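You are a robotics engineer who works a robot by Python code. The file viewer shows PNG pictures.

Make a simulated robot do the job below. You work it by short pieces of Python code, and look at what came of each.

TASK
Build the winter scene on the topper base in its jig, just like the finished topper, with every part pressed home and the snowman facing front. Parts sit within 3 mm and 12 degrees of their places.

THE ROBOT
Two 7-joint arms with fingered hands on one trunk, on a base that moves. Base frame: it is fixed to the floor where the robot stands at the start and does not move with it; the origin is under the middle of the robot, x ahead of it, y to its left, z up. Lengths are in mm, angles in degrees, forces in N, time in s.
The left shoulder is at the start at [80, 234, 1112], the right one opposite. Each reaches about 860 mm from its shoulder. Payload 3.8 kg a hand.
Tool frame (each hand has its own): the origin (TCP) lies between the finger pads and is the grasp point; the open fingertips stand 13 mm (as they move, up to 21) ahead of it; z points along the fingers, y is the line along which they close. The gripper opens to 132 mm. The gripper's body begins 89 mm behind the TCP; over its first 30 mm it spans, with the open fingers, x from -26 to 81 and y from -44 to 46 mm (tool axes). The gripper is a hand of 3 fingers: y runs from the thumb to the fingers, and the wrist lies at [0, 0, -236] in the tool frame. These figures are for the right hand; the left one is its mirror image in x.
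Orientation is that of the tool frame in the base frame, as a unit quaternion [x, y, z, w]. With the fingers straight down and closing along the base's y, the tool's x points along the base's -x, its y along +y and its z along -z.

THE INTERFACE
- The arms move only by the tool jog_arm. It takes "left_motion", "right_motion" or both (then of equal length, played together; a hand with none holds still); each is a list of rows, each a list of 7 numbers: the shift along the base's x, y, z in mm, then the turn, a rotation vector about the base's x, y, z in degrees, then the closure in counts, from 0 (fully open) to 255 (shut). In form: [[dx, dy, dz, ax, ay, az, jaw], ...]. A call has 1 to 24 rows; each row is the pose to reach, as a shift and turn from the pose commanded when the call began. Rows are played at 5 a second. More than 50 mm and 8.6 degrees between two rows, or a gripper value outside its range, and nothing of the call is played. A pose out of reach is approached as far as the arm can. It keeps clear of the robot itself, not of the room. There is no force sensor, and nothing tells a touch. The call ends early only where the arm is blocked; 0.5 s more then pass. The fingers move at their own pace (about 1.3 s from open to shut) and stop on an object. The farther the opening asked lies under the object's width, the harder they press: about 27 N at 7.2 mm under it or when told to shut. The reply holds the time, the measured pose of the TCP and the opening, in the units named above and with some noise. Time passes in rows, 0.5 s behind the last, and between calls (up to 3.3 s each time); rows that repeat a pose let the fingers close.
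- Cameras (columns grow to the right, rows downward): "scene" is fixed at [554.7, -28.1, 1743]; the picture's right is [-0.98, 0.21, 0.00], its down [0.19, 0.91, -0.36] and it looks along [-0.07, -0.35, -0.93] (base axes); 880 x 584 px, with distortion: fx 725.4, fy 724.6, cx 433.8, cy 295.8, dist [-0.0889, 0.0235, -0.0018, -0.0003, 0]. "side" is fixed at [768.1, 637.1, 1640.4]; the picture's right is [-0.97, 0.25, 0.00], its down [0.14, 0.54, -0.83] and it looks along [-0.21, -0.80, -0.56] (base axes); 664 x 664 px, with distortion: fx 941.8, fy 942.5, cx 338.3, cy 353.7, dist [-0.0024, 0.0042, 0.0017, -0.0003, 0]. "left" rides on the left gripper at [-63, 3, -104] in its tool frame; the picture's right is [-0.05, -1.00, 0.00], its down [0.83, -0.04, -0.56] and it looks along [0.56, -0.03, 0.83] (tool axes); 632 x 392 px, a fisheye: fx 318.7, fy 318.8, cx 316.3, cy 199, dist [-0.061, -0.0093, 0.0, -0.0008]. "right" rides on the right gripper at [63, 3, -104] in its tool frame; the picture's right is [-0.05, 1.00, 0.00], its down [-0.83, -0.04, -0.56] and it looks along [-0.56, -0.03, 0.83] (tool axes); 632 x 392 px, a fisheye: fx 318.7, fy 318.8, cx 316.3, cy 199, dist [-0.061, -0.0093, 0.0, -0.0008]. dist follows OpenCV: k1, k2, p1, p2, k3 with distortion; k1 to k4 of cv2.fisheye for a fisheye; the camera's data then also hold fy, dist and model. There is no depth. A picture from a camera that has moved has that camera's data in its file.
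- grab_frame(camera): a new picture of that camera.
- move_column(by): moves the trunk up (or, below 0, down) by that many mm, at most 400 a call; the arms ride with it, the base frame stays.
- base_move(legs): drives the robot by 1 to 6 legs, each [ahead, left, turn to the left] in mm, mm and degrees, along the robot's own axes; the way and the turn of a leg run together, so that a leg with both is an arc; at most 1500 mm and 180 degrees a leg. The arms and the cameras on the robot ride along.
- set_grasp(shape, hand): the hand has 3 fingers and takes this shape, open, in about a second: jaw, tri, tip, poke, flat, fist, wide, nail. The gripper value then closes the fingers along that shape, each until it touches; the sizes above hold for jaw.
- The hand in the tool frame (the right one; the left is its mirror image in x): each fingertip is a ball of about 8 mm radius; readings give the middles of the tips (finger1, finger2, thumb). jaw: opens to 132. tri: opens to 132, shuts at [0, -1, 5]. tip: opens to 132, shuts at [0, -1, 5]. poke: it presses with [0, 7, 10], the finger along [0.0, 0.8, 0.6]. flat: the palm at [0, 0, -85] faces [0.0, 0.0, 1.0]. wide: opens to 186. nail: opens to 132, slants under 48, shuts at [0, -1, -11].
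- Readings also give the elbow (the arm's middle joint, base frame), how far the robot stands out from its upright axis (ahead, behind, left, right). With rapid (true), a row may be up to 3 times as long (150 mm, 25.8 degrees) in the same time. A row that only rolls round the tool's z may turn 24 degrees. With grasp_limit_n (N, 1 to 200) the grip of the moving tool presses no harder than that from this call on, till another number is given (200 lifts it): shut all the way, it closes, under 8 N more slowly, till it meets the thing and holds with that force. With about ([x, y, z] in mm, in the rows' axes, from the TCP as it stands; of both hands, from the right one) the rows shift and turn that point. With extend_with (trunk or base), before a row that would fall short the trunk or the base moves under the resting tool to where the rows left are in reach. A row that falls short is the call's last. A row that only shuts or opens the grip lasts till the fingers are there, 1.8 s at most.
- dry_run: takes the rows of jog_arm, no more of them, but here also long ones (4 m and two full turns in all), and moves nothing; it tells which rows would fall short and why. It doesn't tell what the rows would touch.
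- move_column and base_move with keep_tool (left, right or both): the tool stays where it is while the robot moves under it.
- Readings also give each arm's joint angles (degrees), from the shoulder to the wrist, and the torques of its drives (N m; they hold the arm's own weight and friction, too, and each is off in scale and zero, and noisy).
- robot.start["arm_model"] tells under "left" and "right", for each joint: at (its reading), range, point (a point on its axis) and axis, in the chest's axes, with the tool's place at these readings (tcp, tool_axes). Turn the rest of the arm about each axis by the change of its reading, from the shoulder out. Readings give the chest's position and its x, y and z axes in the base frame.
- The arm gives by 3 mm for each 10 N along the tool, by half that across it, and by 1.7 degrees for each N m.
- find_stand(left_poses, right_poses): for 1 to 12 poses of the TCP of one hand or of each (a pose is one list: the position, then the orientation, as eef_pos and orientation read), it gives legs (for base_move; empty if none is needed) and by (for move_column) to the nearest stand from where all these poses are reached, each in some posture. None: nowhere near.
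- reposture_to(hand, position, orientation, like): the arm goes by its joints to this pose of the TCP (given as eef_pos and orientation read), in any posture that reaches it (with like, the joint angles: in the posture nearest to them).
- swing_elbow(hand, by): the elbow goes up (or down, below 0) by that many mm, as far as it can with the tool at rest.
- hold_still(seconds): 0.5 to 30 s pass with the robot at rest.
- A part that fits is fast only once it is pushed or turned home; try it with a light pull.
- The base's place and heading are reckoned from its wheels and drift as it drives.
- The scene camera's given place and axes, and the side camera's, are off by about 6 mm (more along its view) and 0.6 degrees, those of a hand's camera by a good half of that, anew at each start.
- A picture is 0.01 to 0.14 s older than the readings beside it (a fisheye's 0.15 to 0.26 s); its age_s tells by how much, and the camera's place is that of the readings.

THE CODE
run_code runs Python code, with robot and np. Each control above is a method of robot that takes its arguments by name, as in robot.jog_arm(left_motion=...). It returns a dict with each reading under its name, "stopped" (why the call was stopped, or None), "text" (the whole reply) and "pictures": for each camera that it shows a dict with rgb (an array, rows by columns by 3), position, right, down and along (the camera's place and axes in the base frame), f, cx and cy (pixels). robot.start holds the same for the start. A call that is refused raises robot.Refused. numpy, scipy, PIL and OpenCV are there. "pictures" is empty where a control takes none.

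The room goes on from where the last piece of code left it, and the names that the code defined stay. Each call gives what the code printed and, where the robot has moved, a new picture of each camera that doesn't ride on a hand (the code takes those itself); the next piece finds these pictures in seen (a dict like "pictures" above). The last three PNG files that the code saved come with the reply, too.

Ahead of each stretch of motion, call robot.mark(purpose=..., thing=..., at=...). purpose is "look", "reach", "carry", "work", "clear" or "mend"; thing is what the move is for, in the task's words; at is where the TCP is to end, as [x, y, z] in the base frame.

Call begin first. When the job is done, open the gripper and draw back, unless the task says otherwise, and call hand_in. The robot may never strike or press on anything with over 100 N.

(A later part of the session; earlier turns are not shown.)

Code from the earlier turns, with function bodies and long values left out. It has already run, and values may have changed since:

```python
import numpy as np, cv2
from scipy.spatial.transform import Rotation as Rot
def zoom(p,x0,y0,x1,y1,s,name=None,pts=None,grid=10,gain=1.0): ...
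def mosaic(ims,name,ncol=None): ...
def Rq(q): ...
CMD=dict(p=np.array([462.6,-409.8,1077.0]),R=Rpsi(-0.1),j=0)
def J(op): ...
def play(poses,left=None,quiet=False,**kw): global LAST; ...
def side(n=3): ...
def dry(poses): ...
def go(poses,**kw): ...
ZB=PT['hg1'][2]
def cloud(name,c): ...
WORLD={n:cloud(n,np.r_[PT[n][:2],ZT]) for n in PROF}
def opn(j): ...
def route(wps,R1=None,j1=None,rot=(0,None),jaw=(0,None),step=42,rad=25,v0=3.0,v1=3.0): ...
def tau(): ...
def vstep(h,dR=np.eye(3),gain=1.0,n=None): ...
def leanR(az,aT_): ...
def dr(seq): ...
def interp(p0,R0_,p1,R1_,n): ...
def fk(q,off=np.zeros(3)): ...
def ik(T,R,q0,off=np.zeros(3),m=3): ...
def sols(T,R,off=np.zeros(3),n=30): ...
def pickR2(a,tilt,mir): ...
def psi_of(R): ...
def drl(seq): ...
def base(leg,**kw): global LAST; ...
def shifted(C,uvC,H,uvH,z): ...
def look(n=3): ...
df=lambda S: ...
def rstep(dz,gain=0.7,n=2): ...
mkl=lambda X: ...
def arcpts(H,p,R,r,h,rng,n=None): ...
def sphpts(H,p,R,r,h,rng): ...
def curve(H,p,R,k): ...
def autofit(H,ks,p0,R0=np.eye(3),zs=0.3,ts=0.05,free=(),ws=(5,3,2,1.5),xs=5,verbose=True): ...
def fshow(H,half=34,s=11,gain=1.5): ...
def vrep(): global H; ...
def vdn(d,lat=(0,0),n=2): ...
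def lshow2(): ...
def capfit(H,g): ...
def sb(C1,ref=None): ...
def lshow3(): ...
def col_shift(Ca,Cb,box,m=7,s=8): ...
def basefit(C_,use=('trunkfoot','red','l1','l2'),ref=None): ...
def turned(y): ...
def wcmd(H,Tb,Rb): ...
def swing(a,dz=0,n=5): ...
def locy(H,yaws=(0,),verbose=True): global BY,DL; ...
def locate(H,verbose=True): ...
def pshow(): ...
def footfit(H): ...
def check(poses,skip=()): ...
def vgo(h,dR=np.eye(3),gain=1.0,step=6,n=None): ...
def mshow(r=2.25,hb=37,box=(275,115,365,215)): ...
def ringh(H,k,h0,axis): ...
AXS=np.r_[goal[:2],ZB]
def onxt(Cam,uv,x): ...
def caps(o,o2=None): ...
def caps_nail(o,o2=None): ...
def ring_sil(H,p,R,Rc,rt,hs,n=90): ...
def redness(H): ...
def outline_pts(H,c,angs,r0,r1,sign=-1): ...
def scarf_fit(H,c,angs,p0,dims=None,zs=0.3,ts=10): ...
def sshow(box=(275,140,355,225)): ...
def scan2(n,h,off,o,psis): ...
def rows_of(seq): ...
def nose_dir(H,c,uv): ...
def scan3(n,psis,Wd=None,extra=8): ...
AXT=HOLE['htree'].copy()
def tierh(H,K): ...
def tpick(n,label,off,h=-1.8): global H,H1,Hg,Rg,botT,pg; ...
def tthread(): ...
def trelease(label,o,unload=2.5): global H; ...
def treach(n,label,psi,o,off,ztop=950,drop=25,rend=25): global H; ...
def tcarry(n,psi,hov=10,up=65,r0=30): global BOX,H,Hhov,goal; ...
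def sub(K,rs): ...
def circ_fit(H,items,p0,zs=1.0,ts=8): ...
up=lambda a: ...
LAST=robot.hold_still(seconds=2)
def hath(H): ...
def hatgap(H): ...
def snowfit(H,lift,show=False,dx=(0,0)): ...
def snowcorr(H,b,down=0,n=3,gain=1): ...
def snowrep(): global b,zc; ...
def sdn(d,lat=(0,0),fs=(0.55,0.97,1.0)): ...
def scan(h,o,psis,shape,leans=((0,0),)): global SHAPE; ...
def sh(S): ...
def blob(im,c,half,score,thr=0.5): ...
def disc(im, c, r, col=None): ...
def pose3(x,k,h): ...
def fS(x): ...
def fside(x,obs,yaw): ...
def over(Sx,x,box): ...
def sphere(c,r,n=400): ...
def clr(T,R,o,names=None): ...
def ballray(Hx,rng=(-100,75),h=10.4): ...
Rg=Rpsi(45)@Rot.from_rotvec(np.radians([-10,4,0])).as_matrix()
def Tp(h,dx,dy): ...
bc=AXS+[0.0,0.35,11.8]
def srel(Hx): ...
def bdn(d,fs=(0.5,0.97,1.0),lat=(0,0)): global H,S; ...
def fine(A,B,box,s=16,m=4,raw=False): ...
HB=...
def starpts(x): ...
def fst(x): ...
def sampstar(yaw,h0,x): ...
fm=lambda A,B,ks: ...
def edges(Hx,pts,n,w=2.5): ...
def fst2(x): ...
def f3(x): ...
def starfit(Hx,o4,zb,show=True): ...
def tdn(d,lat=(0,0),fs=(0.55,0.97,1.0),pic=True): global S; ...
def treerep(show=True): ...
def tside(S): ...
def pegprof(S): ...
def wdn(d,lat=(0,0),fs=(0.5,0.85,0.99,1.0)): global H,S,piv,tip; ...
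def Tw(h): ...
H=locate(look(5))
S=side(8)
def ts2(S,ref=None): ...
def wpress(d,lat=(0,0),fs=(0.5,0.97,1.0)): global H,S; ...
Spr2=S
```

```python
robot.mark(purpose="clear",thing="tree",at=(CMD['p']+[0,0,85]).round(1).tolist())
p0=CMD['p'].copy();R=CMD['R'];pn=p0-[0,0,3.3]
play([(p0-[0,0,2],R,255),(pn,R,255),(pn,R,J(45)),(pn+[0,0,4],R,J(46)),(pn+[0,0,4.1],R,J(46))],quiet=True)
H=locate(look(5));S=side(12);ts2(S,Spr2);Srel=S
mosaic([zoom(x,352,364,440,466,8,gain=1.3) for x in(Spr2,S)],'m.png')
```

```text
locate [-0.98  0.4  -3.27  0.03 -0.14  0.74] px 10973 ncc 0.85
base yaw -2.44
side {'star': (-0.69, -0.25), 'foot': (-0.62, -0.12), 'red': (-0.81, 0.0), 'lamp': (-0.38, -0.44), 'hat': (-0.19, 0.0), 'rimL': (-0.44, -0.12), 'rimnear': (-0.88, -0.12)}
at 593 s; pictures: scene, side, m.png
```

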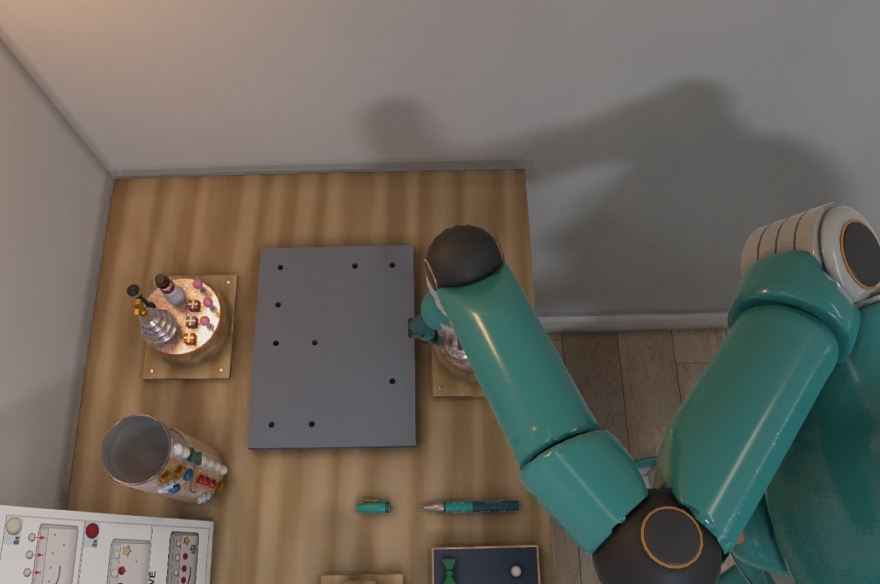

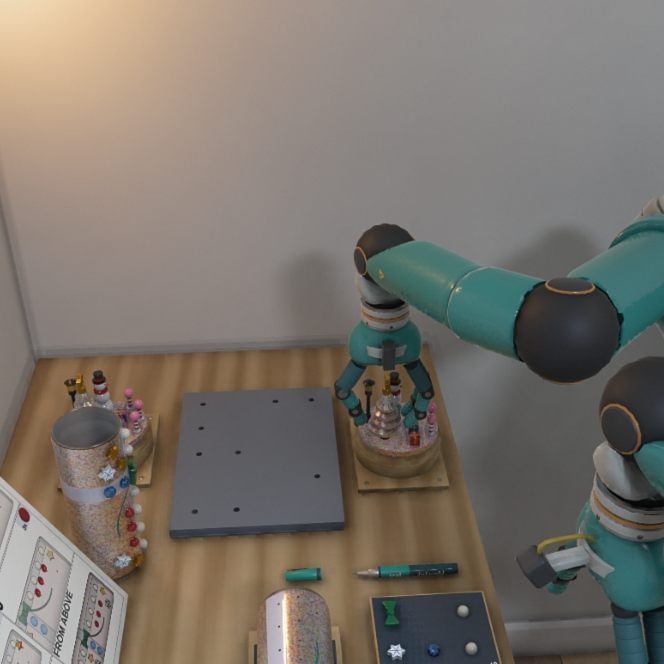

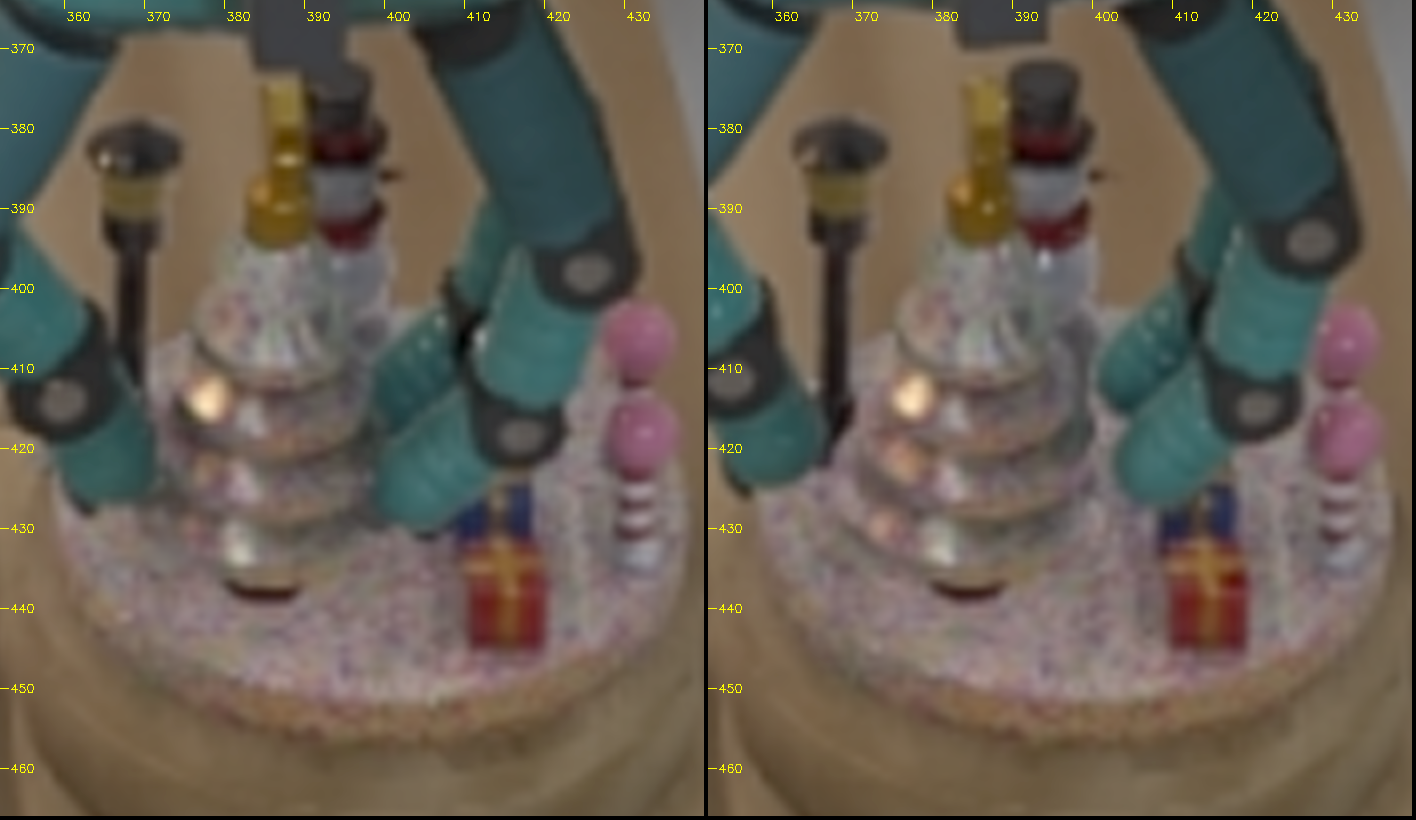

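```python
BY=-2.4
WORLD['star']=cloud('star',AXT+[0,0,71.2])
H=locate(look(5));off=H['T']-CMD['p'];off[2]=0;print(off)
off2=np.array([-0.63-0.9,3.58+0.2,0])   # the offset as it was at the snowman, with the base's new place
Rz=Rot.from_euler('z',-2.4,degrees=True).as_matrix();Rgc=Rz@Rg
ALL=[k for k in WORLD if k!='tumbler']
p0=CMD['p'].copy()
rt=route([np.r_[p0[:2],ZB+99],Tp(94,0,1)-off2,Tp(62,0,1)-off2],Rgc,J(34),rot=(50,15),jaw=(70,15),step=24,rad=22,v0=5,v1=9)
seq=[(Tp(54,0,2),34),(Tp(45,0,2.5),33.5),(Tp(39,0.3,1),32),(Tp(35,0.7,0),29.5),(Tp(33.2,1,0),28.5),(Tp(33,1,0),28.5)]
ps=rt+[(T-off2,Rgc,J(o)) for T,o in seq]
prev=(CMD['p'],CMD['R'],CMD['j'])
for q in ps:
    m=[]
    for f in(0.5,1):
        P=prev[0]+(q[0]-prev[0])*f;Rm=Rot.from_rotvec(Rot.from_matrix(q[1]@prev[1].T).as_rotvec()*f).as_matrix()@prev[1]
        c=clr(P+off2,Rz.T@Rm,opn(q[2]),ALL);k=min(c,key=c.get);m.append((c[k],k))
    print((q[0]+off2-AXS).round(0),round(psi_of(q[1])),round(opn(q[2])),m);prev=q
print(sorted(clr(bc-[0,0,1.4]-Rg[:,2]*7.4-Rg@[0.6,1.8,4.7],Rg,25,ALL).items(),key=lambda x:x[1])[:8]);print(dry(ps[:24]))
```

```text
locate [-0.89  0.06 -3.26  0.04 -0.17  0.05] px 10880 ncc 0.85
base yaw -2.45
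[-1.60253895  4.84230981  0.        ]
[23. 42. 44.] 80 46 [(4.0, 'T2'), (6.0, 'T2')]
[23. 42. 57.] 80 46 [(6.8, 'T3'), (9.4, 'T4')]
[23. 42. 76.] 80 46 [(11.9, 'T4'), (14.2, 'T5')]
[21. 37. 93.] 77 46 [(14.8, 'star'), (11.9, 'star')]
[16. 28. 98.] 69 46 [(11.9, 'star'), (12.5, 'star')]
[12. 19. 99.] 62 43 [(11.9, 'star'), (13.0, 'star')]
[ 7.  9. 97.] 55 40 [(12.9, 'star'), (14.5, 'star')]
[ 3.  1. 91.] 48 37 [(14.7, 'star'), (16.8, 'star')]
[ 2. -1. 77.] 43 34 [(12.5, 'hat'), (11.2, 'hat')]
[ 2. -1. 66.] 43 34 [(9.7, 'hat'), (8.6, 'hat')]
[ 1. -0. 59.] 43 34 [(8.1, 'hat'), (7.1, 'nose')]
[ 1.  0. 50.] 43 34 [(4.8, 'nose'), (4.0, 'nose')]
[ 2. -1. 43.] 43 32 [(2.9, 'nose'), (3.5, 'nose')]
[ 3. -1. 39.] 43 30 [(3.4, 'nose'), (4.2, 'nose')]
[ 3. -1. 37.] 43 29 [(4.3, 'nose'), (4.4, 'scarf')]
[ 3. -1. 37.] 43 29 [(4.4, 'scarf'), (4.4, 'scarf')]
[('T1', 1.3), ('sball', 1.8), ('lA', 2.3), ('mid', 2.9), ('purple', 3.2), ('T2', 4.8), ('star', 6.9), ('T3', 8.1)]
every row is in reach
at 593 s; pictures: scene, side
```

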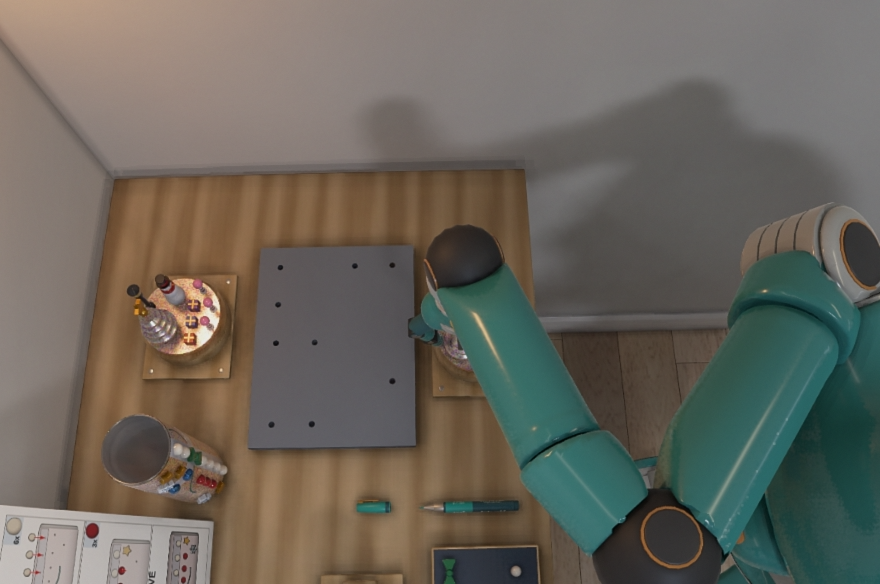

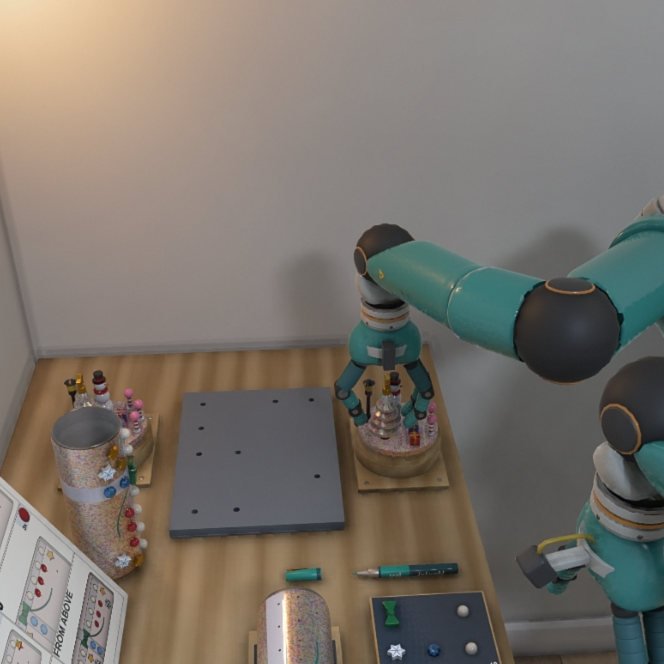

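```python
off2=np.array([-0.9,3.75,0]);p0=CMD['p'].copy()
rt=route([np.r_[p0[:2],ZB+99],Tp(94,0,1)-off2,Tp(62,0,1)-off2],Rgc,J(34),rot=(50,15),jaw=(70,15),step=24,rad=22,v0=5,v1=3)
rt.append((rt[-1][0]-[0,0,0.1],Rgc,J(34)))
robot.mark(purpose="reach",thing="snowman (to try its peg with a light pull)",at=(Tp(18,1,0)-off2).round(1).tolist())
go(rt,quiet=True);H=locate(look(6));S=side(10);print(H['T']-Tp(62,0,1),Rot.from_matrix(Rg.T@H['R']).as_rotvec(degrees=True).round(1))
a=srel(H)
mosaic([zoom(H,235,80,425,270,4,gain=1.3),zoom(S,352,354,440,456,7,gain=1.3)],'m.png')
```

```text
locate [-0.07  0.73 -0.68 -0.03  0.04  0.3 ] px 9365 ncc 0.8
base yaw -2.7
[ 0.69596621  0.66468239 -1.42141641] [ 0.1  0.2 -0.4]
ball [-0.15  0.39] hat [0.03 0.29] T [ 2.3  -0.28 65.02]
at 595 s; pictures: scene, side, m.png
```

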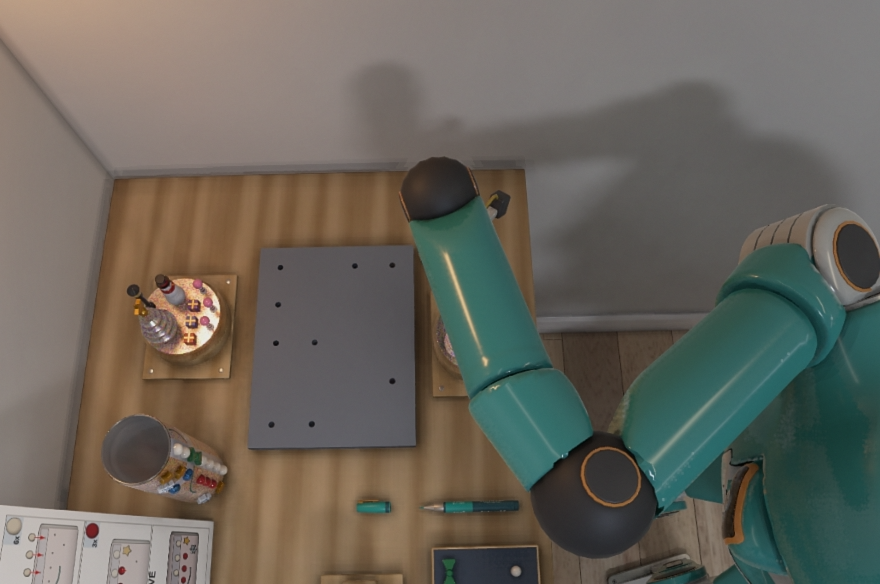

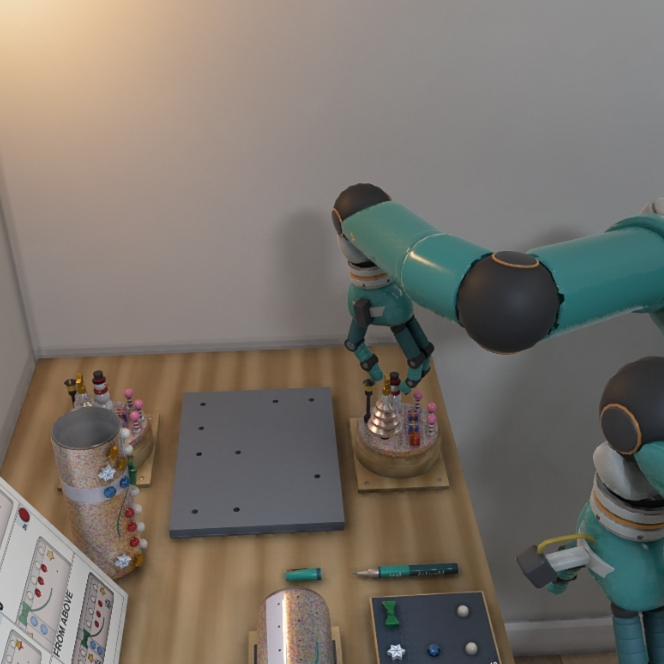

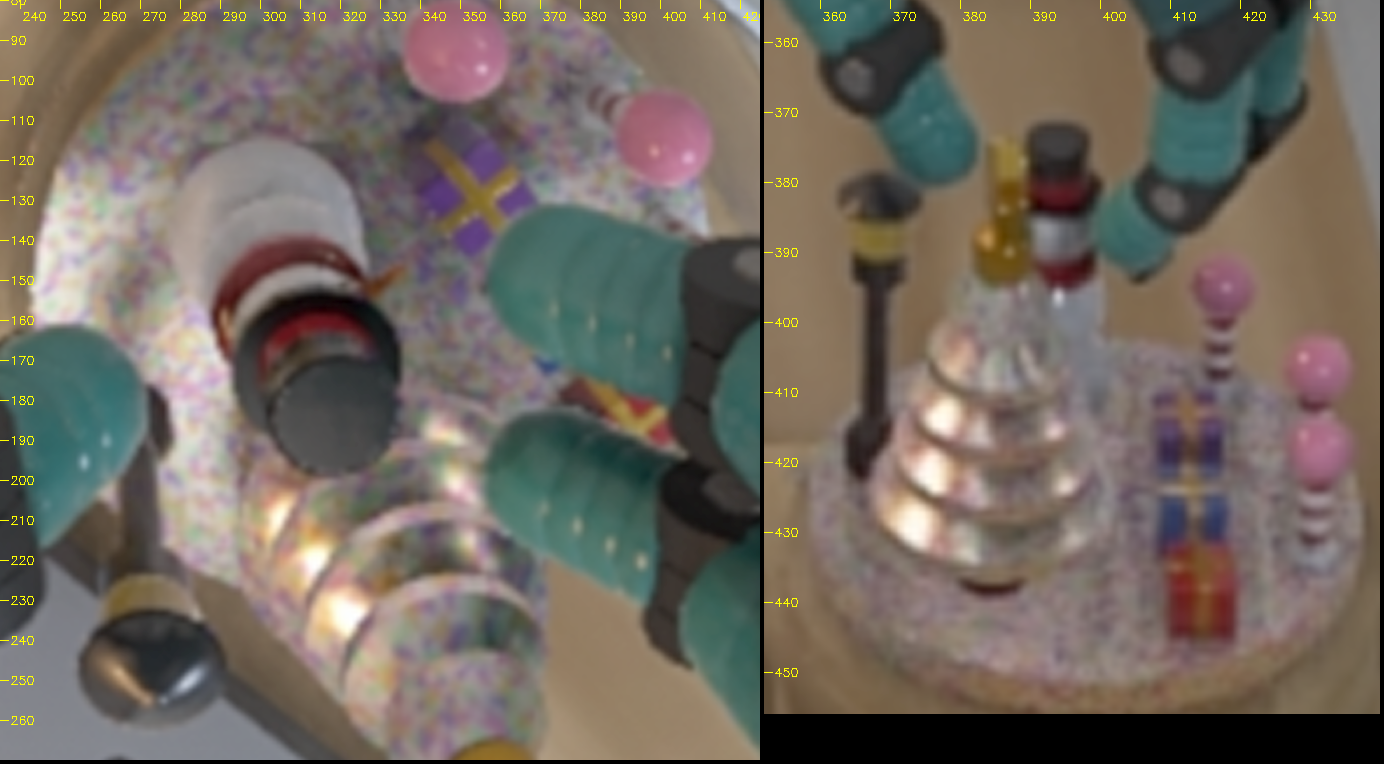

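```python
off=H['T']-CMD['p'];off[2]=-1.2;Tg=AXS+[3.85,-1.3,21.2]
seq=[(Tp(54,0,2),34),(Tp(45,0,2.5),33.5),(Tp(38,0.3,1),32),(Tp(32,0.8,0),28.5),(Tp(25,1,-0.3),27),(Tp(25,1,-0.3)*0.35+Tg*0.65,26.3),(Tg+[0,0,0.15],25.3),(Tg,25.3)]
ps=[(T-off,Rgc,J(o)) for T,o in seq]
for T,o in seq: print(sorted(clr(T,Rg,o,ALL).items(),key=lambda x:x[1])[:3])
go(ps,quiet=True);H=locate(look(5));S=side(10);print(H['T']-Tg,LAST['right_fingertips'],tau());a=srel(H);Hopen=H;Sopen=S
mosaic([zoom(H,215,90,425,290,4,gain=1.3),zoom(S,342,354,440,456,8,gain=1.3)],'m.png')
```

```text
[('nose', 7.1), ('hat', 8.3), ('head', 8.4)]
[('nose', 4.0), ('scarf', 6.2), ('mid', 7.6)]
[('nose', 4.0), ('mid', 6.1), ('lA', 7.0)]
[('lA', 4.2), ('scarf', 4.6), ('mid', 4.7)]
[('lA', 2.5), ('mid', 2.8), ('T1', 4.0)]
[('T1', 1.6), ('lA', 2.4), ('sball', 2.8)]
[('T1', 1.2), ('sball', 1.6), ('lA', 2.3)]
[('T1', 1.2), ('sball', 1.6), ('lA', 2.3)]
locate [ 0.81  0.37 -1.08  0.    0.01  0.4 ] px 5610 ncc 0.8
base yaw -2.8
[0.76766731 0.85897381 0.02525722] [[12.1, 20.8, 4.5], [-12.1, 20.9, 5.3], [1.3, -21.5, 4.4]] [15.13 -6.02]
ball [-0.01  0.39] hat [-0.02  0.4 ] T [ 4.62 -0.44 21.23]
at 597 s; pictures: scene, side, m.png
```

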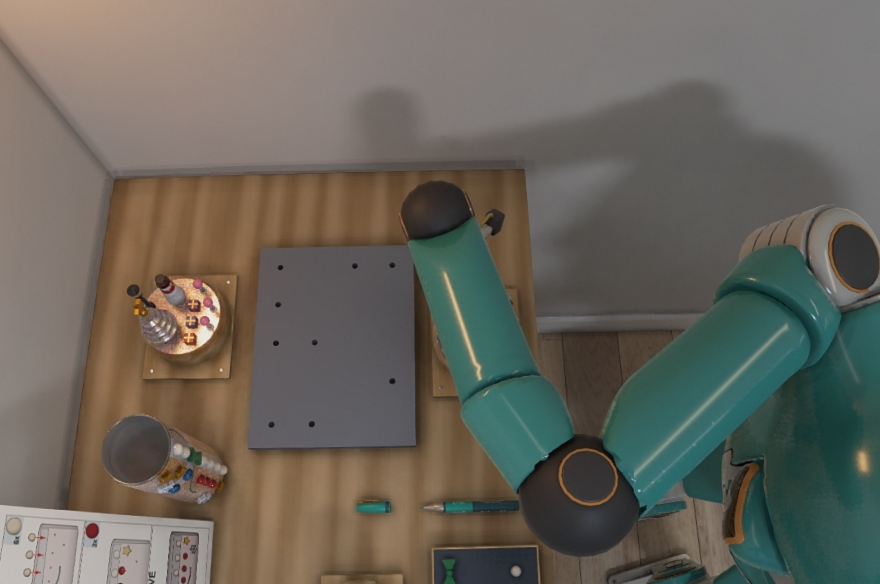

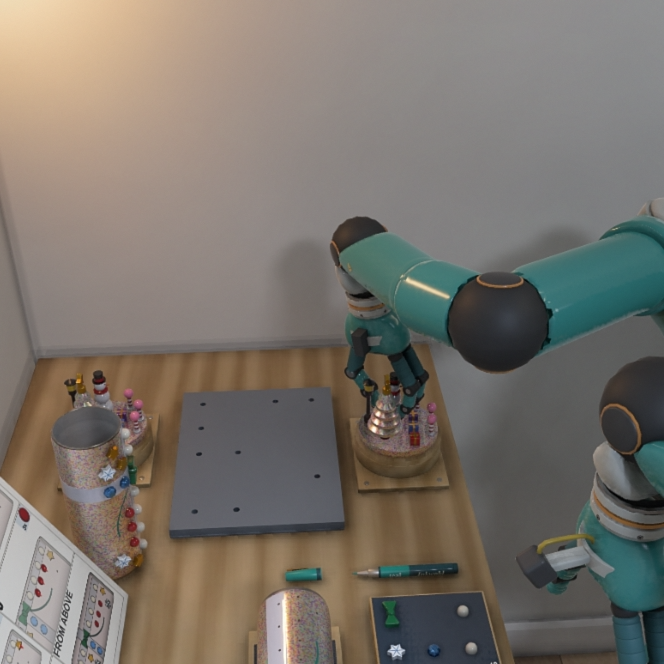

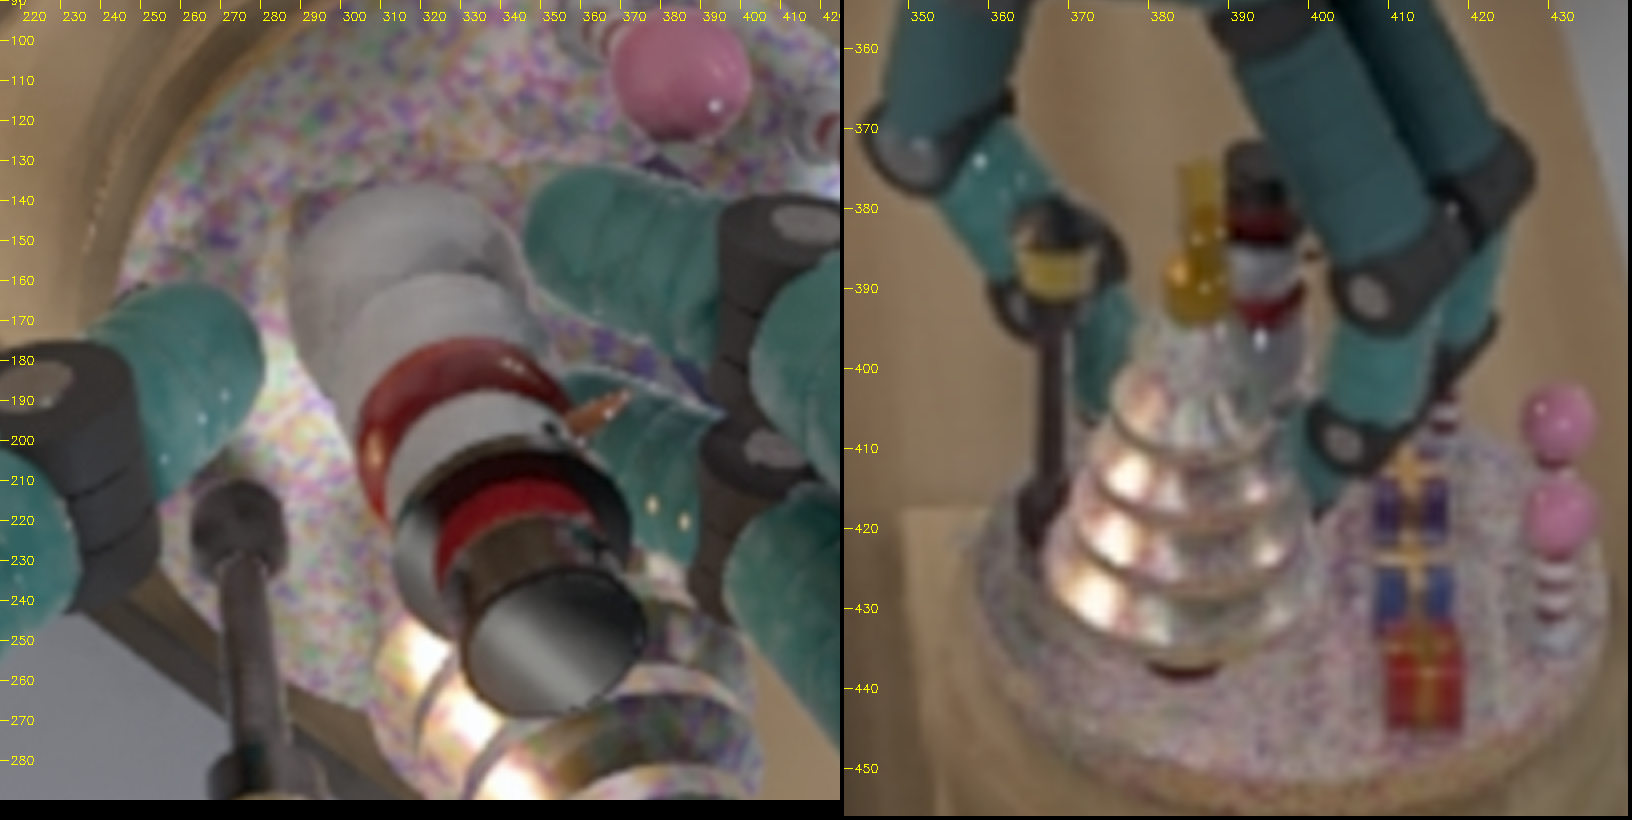

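```python
p=CMD['p']+[-0.6,-0.6,0];R=CMD['R']
play([(p,R,CMD['j']),(p,R,255),(p,R,255)],grasp_limit_n=4);H=locate(look(5));S=side(10);a=srel(H);Hg0=H;Sg0=S
NBX=dict(hat=(390,370,394,392),star=(381,373,389,395),foot=(378,435,392,442),red=(408,434,422,448),lampglass=(363,385,373,394),rimL=(354,425,366,448),rimnear=(375,448,420,462),lolliB=(426,400,438,412),lolliC=(426,412,438,434))
def ts3(S,ref): print('side',{k:tuple(float(x) for x in fine(ref,S,bx,m=5)[:2]) for k,bx in NBX.items()})
ts3(S,Sopen)
```

```text
t 598.3 stop None pos [446.7, -317.2, 870.8] err [1.6 9.9 0.3] rot [-0.13 -0.09  0.28] open 13.5
   tips [[12.7, 17.2, 4.9], [-12.4, 16.0, 4.9], [-0.3, -16.8, 5.5]] elbow [430.0, -46.3, 1162.1] q [131.2, -5.8, 119.8, 120.4, 77.6, 83.8, -36.4] tau [14.44, 2.91, -5.61, 0.69, -0.08, 0.09, -0.01]
locate [ 0.56  0.76 -1.38 -0.01  0.07  0.4 ] px 4668 ncc 0.79
base yaw -2.8
ball [0.06 0.33] hat [0.15 0.5 ] T [ 4.2  -1.51 21.68]
side {'hat': (0.0, 0.06), 'star': (0.0, 0.0), 'foot': (0.0, 0.0), 'red': (-0.06, 0.0), 'lampglass': (-0.06, 0.06), 'rimL': (-0.06, 0.0), 'rimnear': (0.0, 0.0), 'lolliB': (0.0, -0.12), 'lolliC': (-0.06, 0.0)}
at 598 s; pictures: scene, side
```

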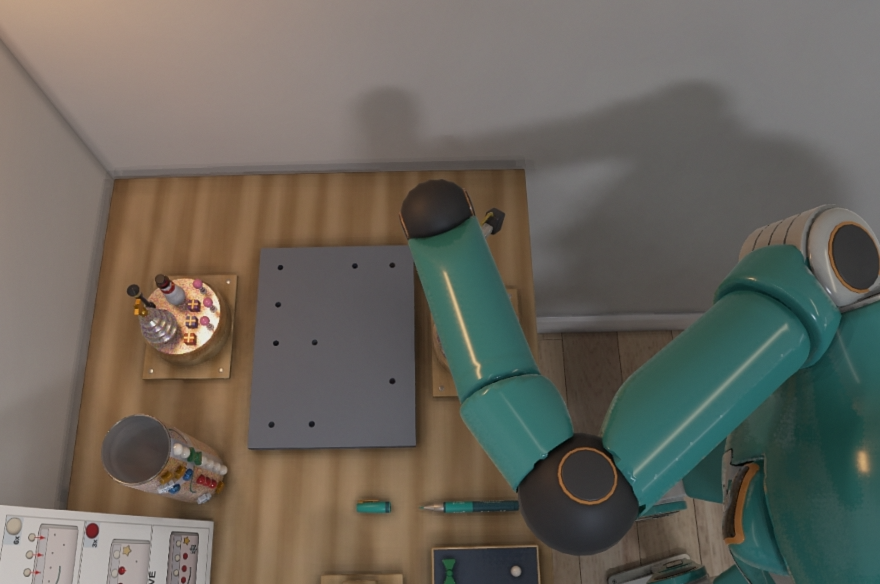

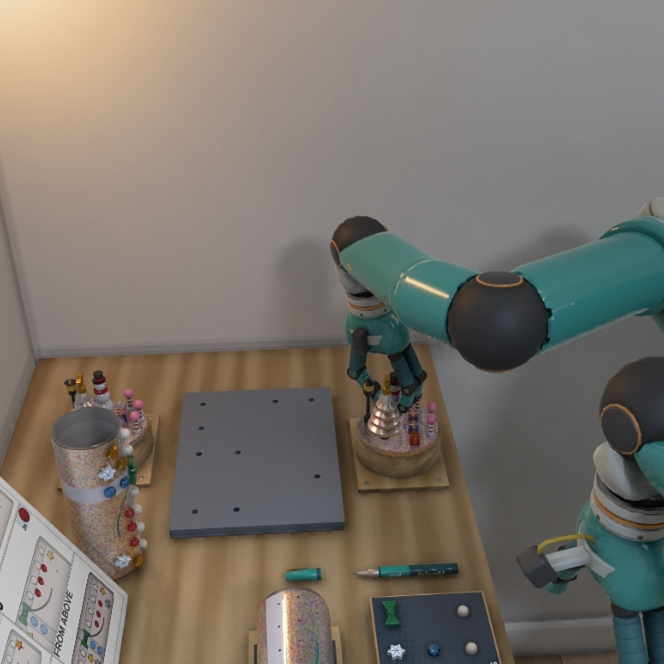

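```python
robot.mark(purpose="work",thing="snowman (light pull)",at=(CMD['p']+[0.3,0,2.8]).round(1).tolist())
p0=CMD['p'].copy();play([(p0+np.array([0.3,0,2.8])*f,CMD['R'],255) for f in(0.45,0.9,0.99,1)],quiet=True);H=locate(look(5));S=side(12);a=srel(H);ts3(S,Sg0);print(tau(),(H['T']-CMD['p']).round(1))
print({k:tuple(float(x) for x in fine(Hg0,H,bx,m=8)) for k,bx in HB.items()})
mosaic([zoom(x,352,364,440,466,8,gain=1.3) for x in(Sg0,S)],'m.png')
```

```text
locate [-0.27  0.18 -1.47  0.08  0.01  0.27] px 4679 ncc 0.78
base yaw -2.67
ball [0.02 0.52] hat [0.41 1.81] T [ 4.31 -1.9  23.21]
side {'hat': (0.44, -0.12), 'star': (0.19, 0.25), 'foot': (0.12, 0.06), 'red': (0.25, 0.0), 'lampglass': (0.44, 0.0), 'rimL': (0.12, -0.12), 'rimnear': (0.19, 0.06), 'lolliB': (0.19, -0.44), 'lolliC': (0.19, -0.12)}
[14.74 -6.38] [ 0.6  4.4 -2. ]
{'patt': (0.19, -0.38, 0.97), 'pattL': (0.5, -0.38, 0.97), 'pattLL': (0.5, -1.44, 0.95), 'lolli': (0.06, -0.06, 0.91), 'lampfoot': (0.69, -0.94, 0.89), 'lamphead': (1.62, -1.12, 0.8), 'scarf': (1.44, 0.0, 0.96), 'hat': (2.31, -0.44, 0.77), 'tier': (0.75, -2.06, 0.95), 'thumb': (1.0, -0.06, 0.85)}
at 599 s; pictures: scene, side, m.png
```

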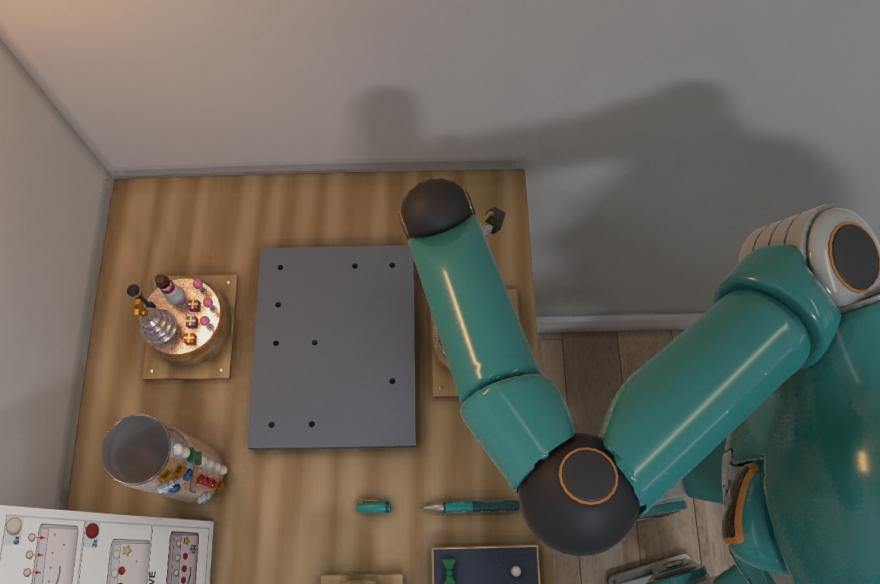

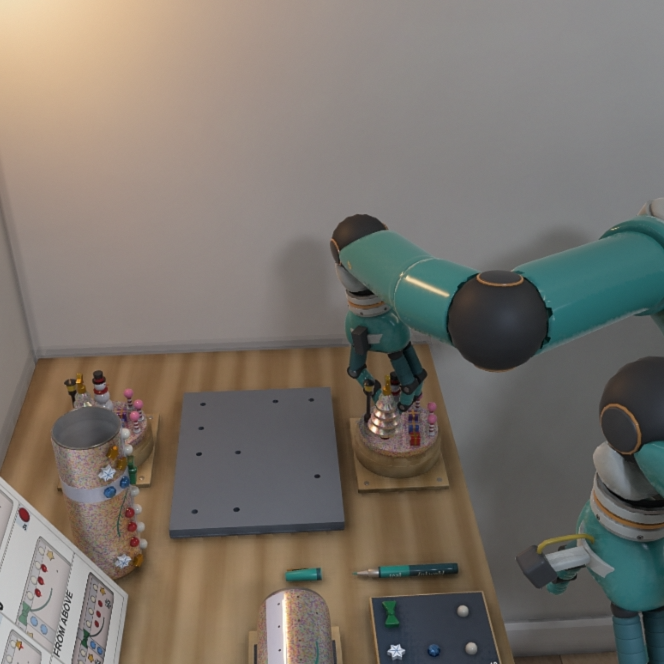

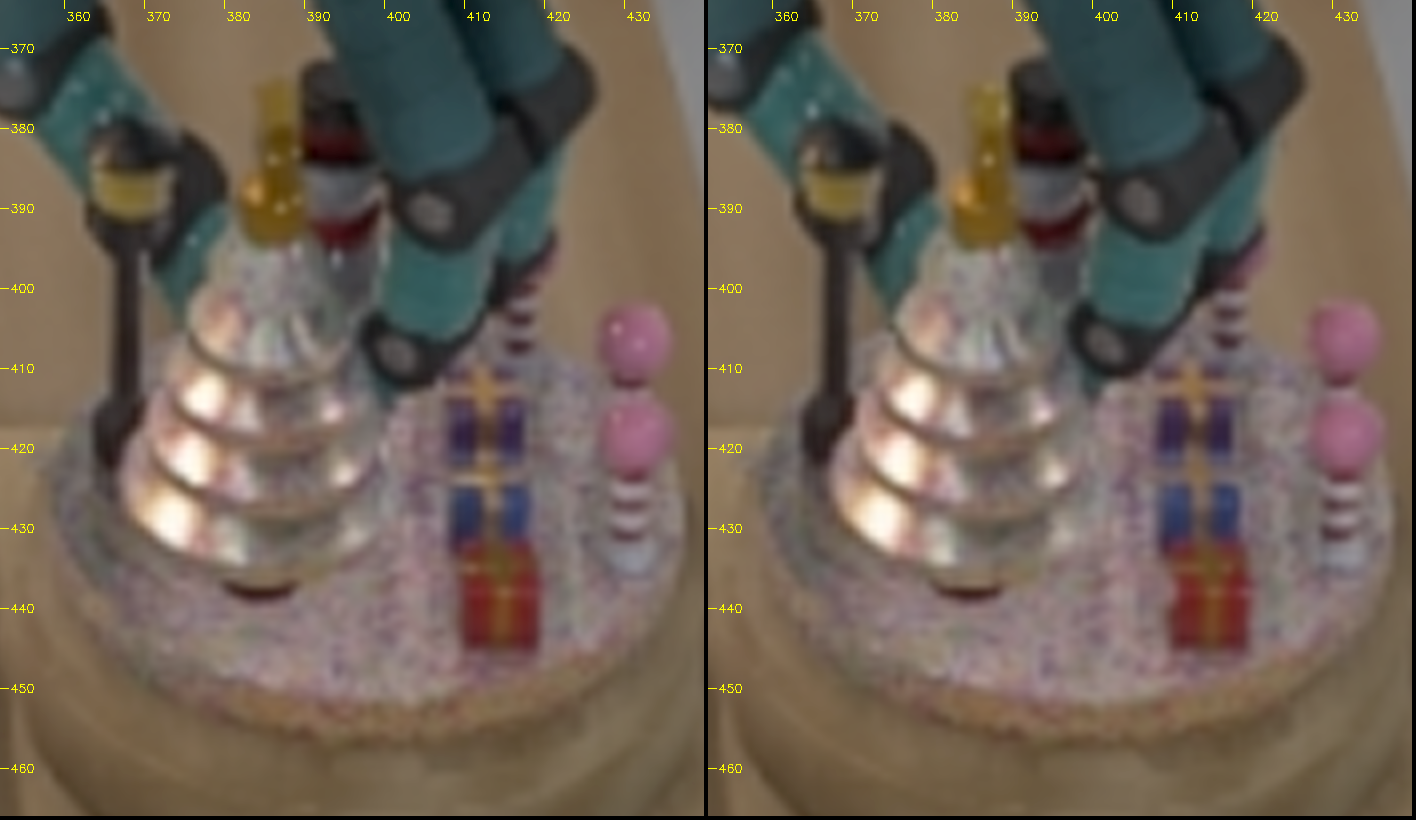

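```python
Hq1=H;Sq1=S
p0=CMD['p'].copy();play([(p0+np.array([0,0,2.2])*f,CMD['R'],255) for f in(0.5,0.92,0.99,1)],quiet=True);H=locate(look(5));S=side(12);a=srel(H);ts3(S,Sg0);print(tau(),(H['T']-CMD['p']).round(1))
print({k:tuple(float(x) for x in fine(Hg0,H,bx,m=8)) for k,bx in HB.items()})
mosaic([zoom(x,352,364,440,466,8,gain=1.3) for x in(Sg0,S)],'m.png')
```

```text
locate [-0.07  0.42 -1.33  0.02 -0.06  0.34] px 4794 ncc 0.77
base yaw -2.74
ball [-0.85  0.24] hat [0.65 1.33] T [ 4.4  -2.57 25.71]
side {'hat': (0.0, 0.12), 'star': (0.0, 0.56), 'foot': (0.25, 0.25), 'red': (0.19, 0.06), 'lampglass': (0.31, 0.25), 'rimL': (0.06, 0.06), 'rimnear': (0.19, 0.25), 'lolliB': (0.19, -0.19), 'lolliC': (0.19, 0.0)}
[15.55 -5.98] [ 0.6  3.7 -1.7]
{'patt': (0.56, -1.0, 0.91), 'pattL': (1.81, -1.38, 0.78), 'pattLL': (1.25, -3.69, 0.91), 'lolli': (-1.06, -0.69, 0.73), 'lampfoot': (1.44, -3.81, 0.65), 'lamphead': (2.06, -6.0, 0.77), 'scarf': (0.5, -2.5, 0.93), 'hat': (0.0, -5.12, 0.78), 'tier': (-0.81, -6.06, 0.89), 'thumb': (4.44, 0.81, 0.81)}
at 600 s; pictures: scene, side, m.png
```

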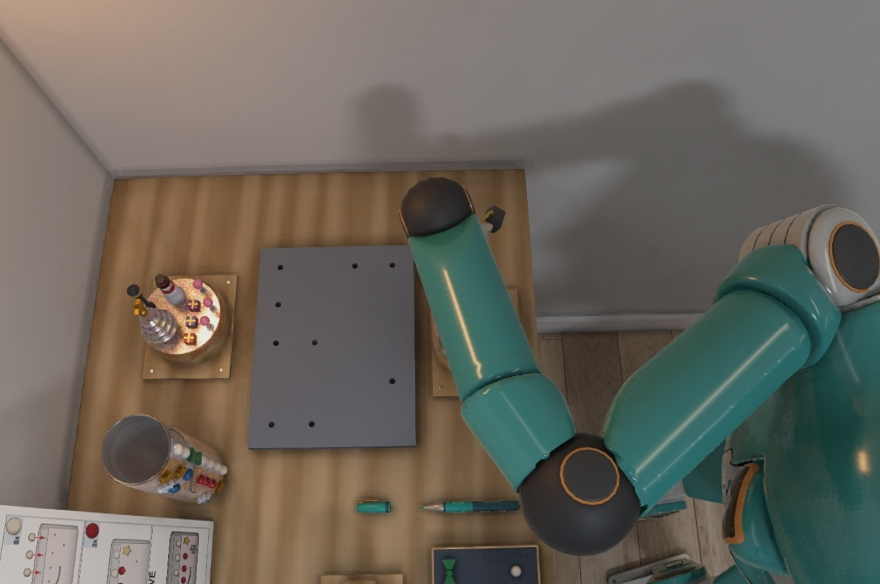

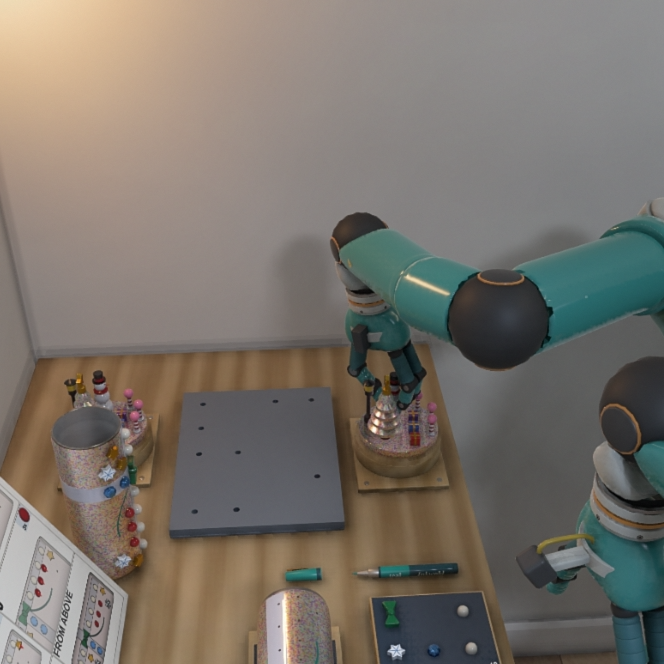

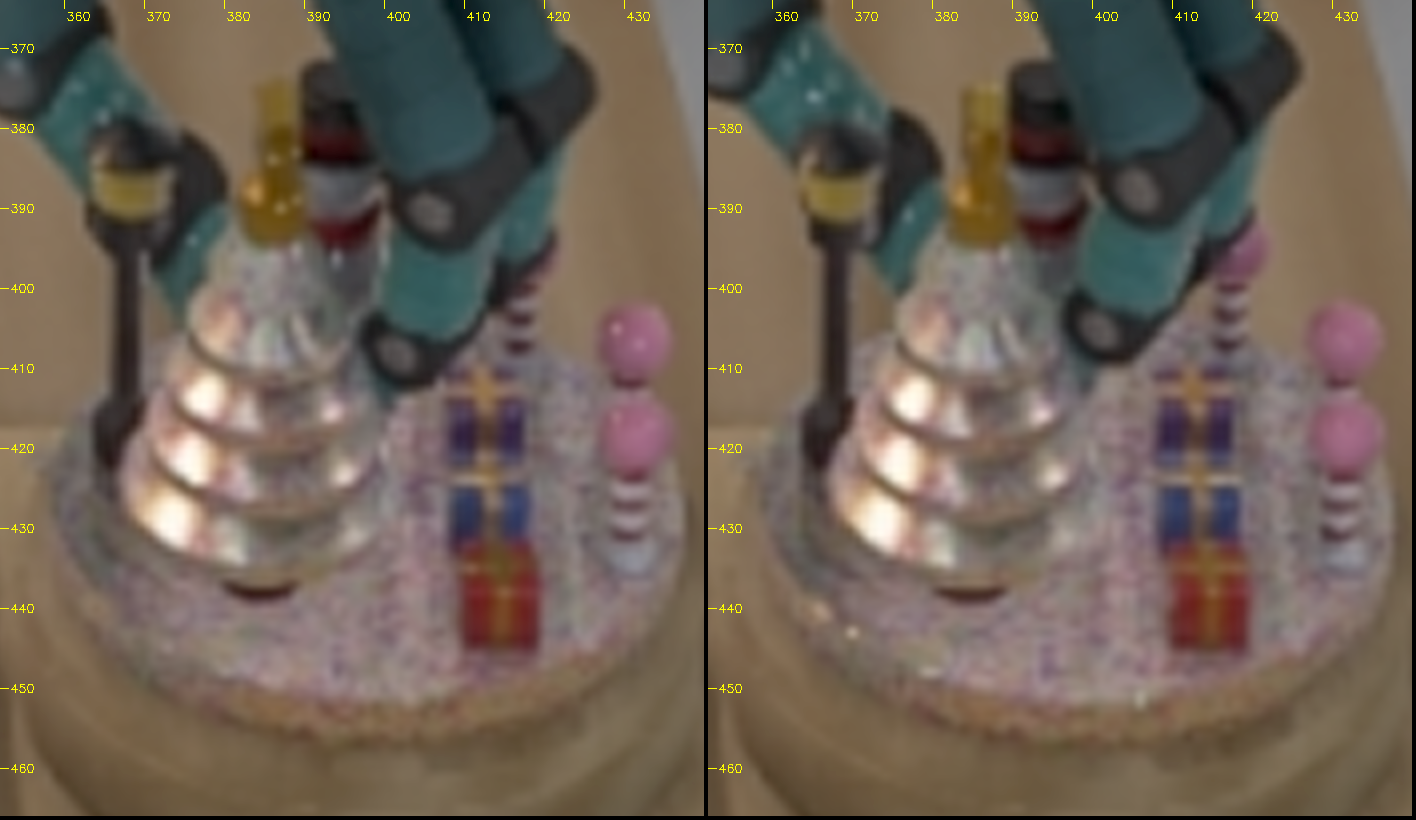

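```python
off=H['T']-CMD['p'];off[2]=-1.2;off[1]+=0.4
robot.mark(purpose="clear",thing="snowman",at=(Tp(135,0,1)-off).round(1).tolist())
p0=CMD['p'].copy();R=CMD['R']
seq=[(Tp(26,1,-0.3),27.5),(Tp(32,1,0),29.5),(Tp(39,0.3,1),33),(Tp(47,0,2.5),35),(Tp(59,0,2),35),(Tp(76,1,1),35),(Tp(98,3,1),36),(Tp(118,5,1),40),(Tp(130,6,1),44),(Tp(134.9,6,1),46),(Tp(135,6,1),46)]
for T,o in seq: print(sorted(clr(T,Rg,o,ALL).items(),key=lambda x:x[1])[:2])
ps=[(p0-[0,0,0.8],R,J(26))]+[(T-off,R,J(o)) for T,o in seq]
go(ps,quiet=True);H=locate(look(10));Hfin=H;S=side(12)
mosaic([zoom(H,200,30,420,230,5,gain=1.3),zoom(S,348,360,444,470,9,gain=1.3)],'m.png')
```

```text
[('lA', 2.7), ('mid', 3.0)]
[('lA', 4.4), ('scarf', 4.9)]
[('nose', 3.8), ('mid', 6.7)]
[('nose', 5.0), ('scarf', 6.9)]
[('hat', 8.1), ('head', 9.8)]
[('hat', 12.0), ('lhead', 14.5)]
[('star', 14.7), ('hat', 24.3)]
[('star', 26.7), ('hat', 41.2)]
[('star', 36.4), ('hat', 52.2)]
[('star', 40.8), ('hat', 56.8)]
[('star', 40.9), ('hat', 56.9)]
locate [-0.62 -1.36 -0.56 -0.05  0.04  0.11] px 12303 ncc 0.76
base yaw -2.51
at 604 s; pictures: scene, side, m.png
```

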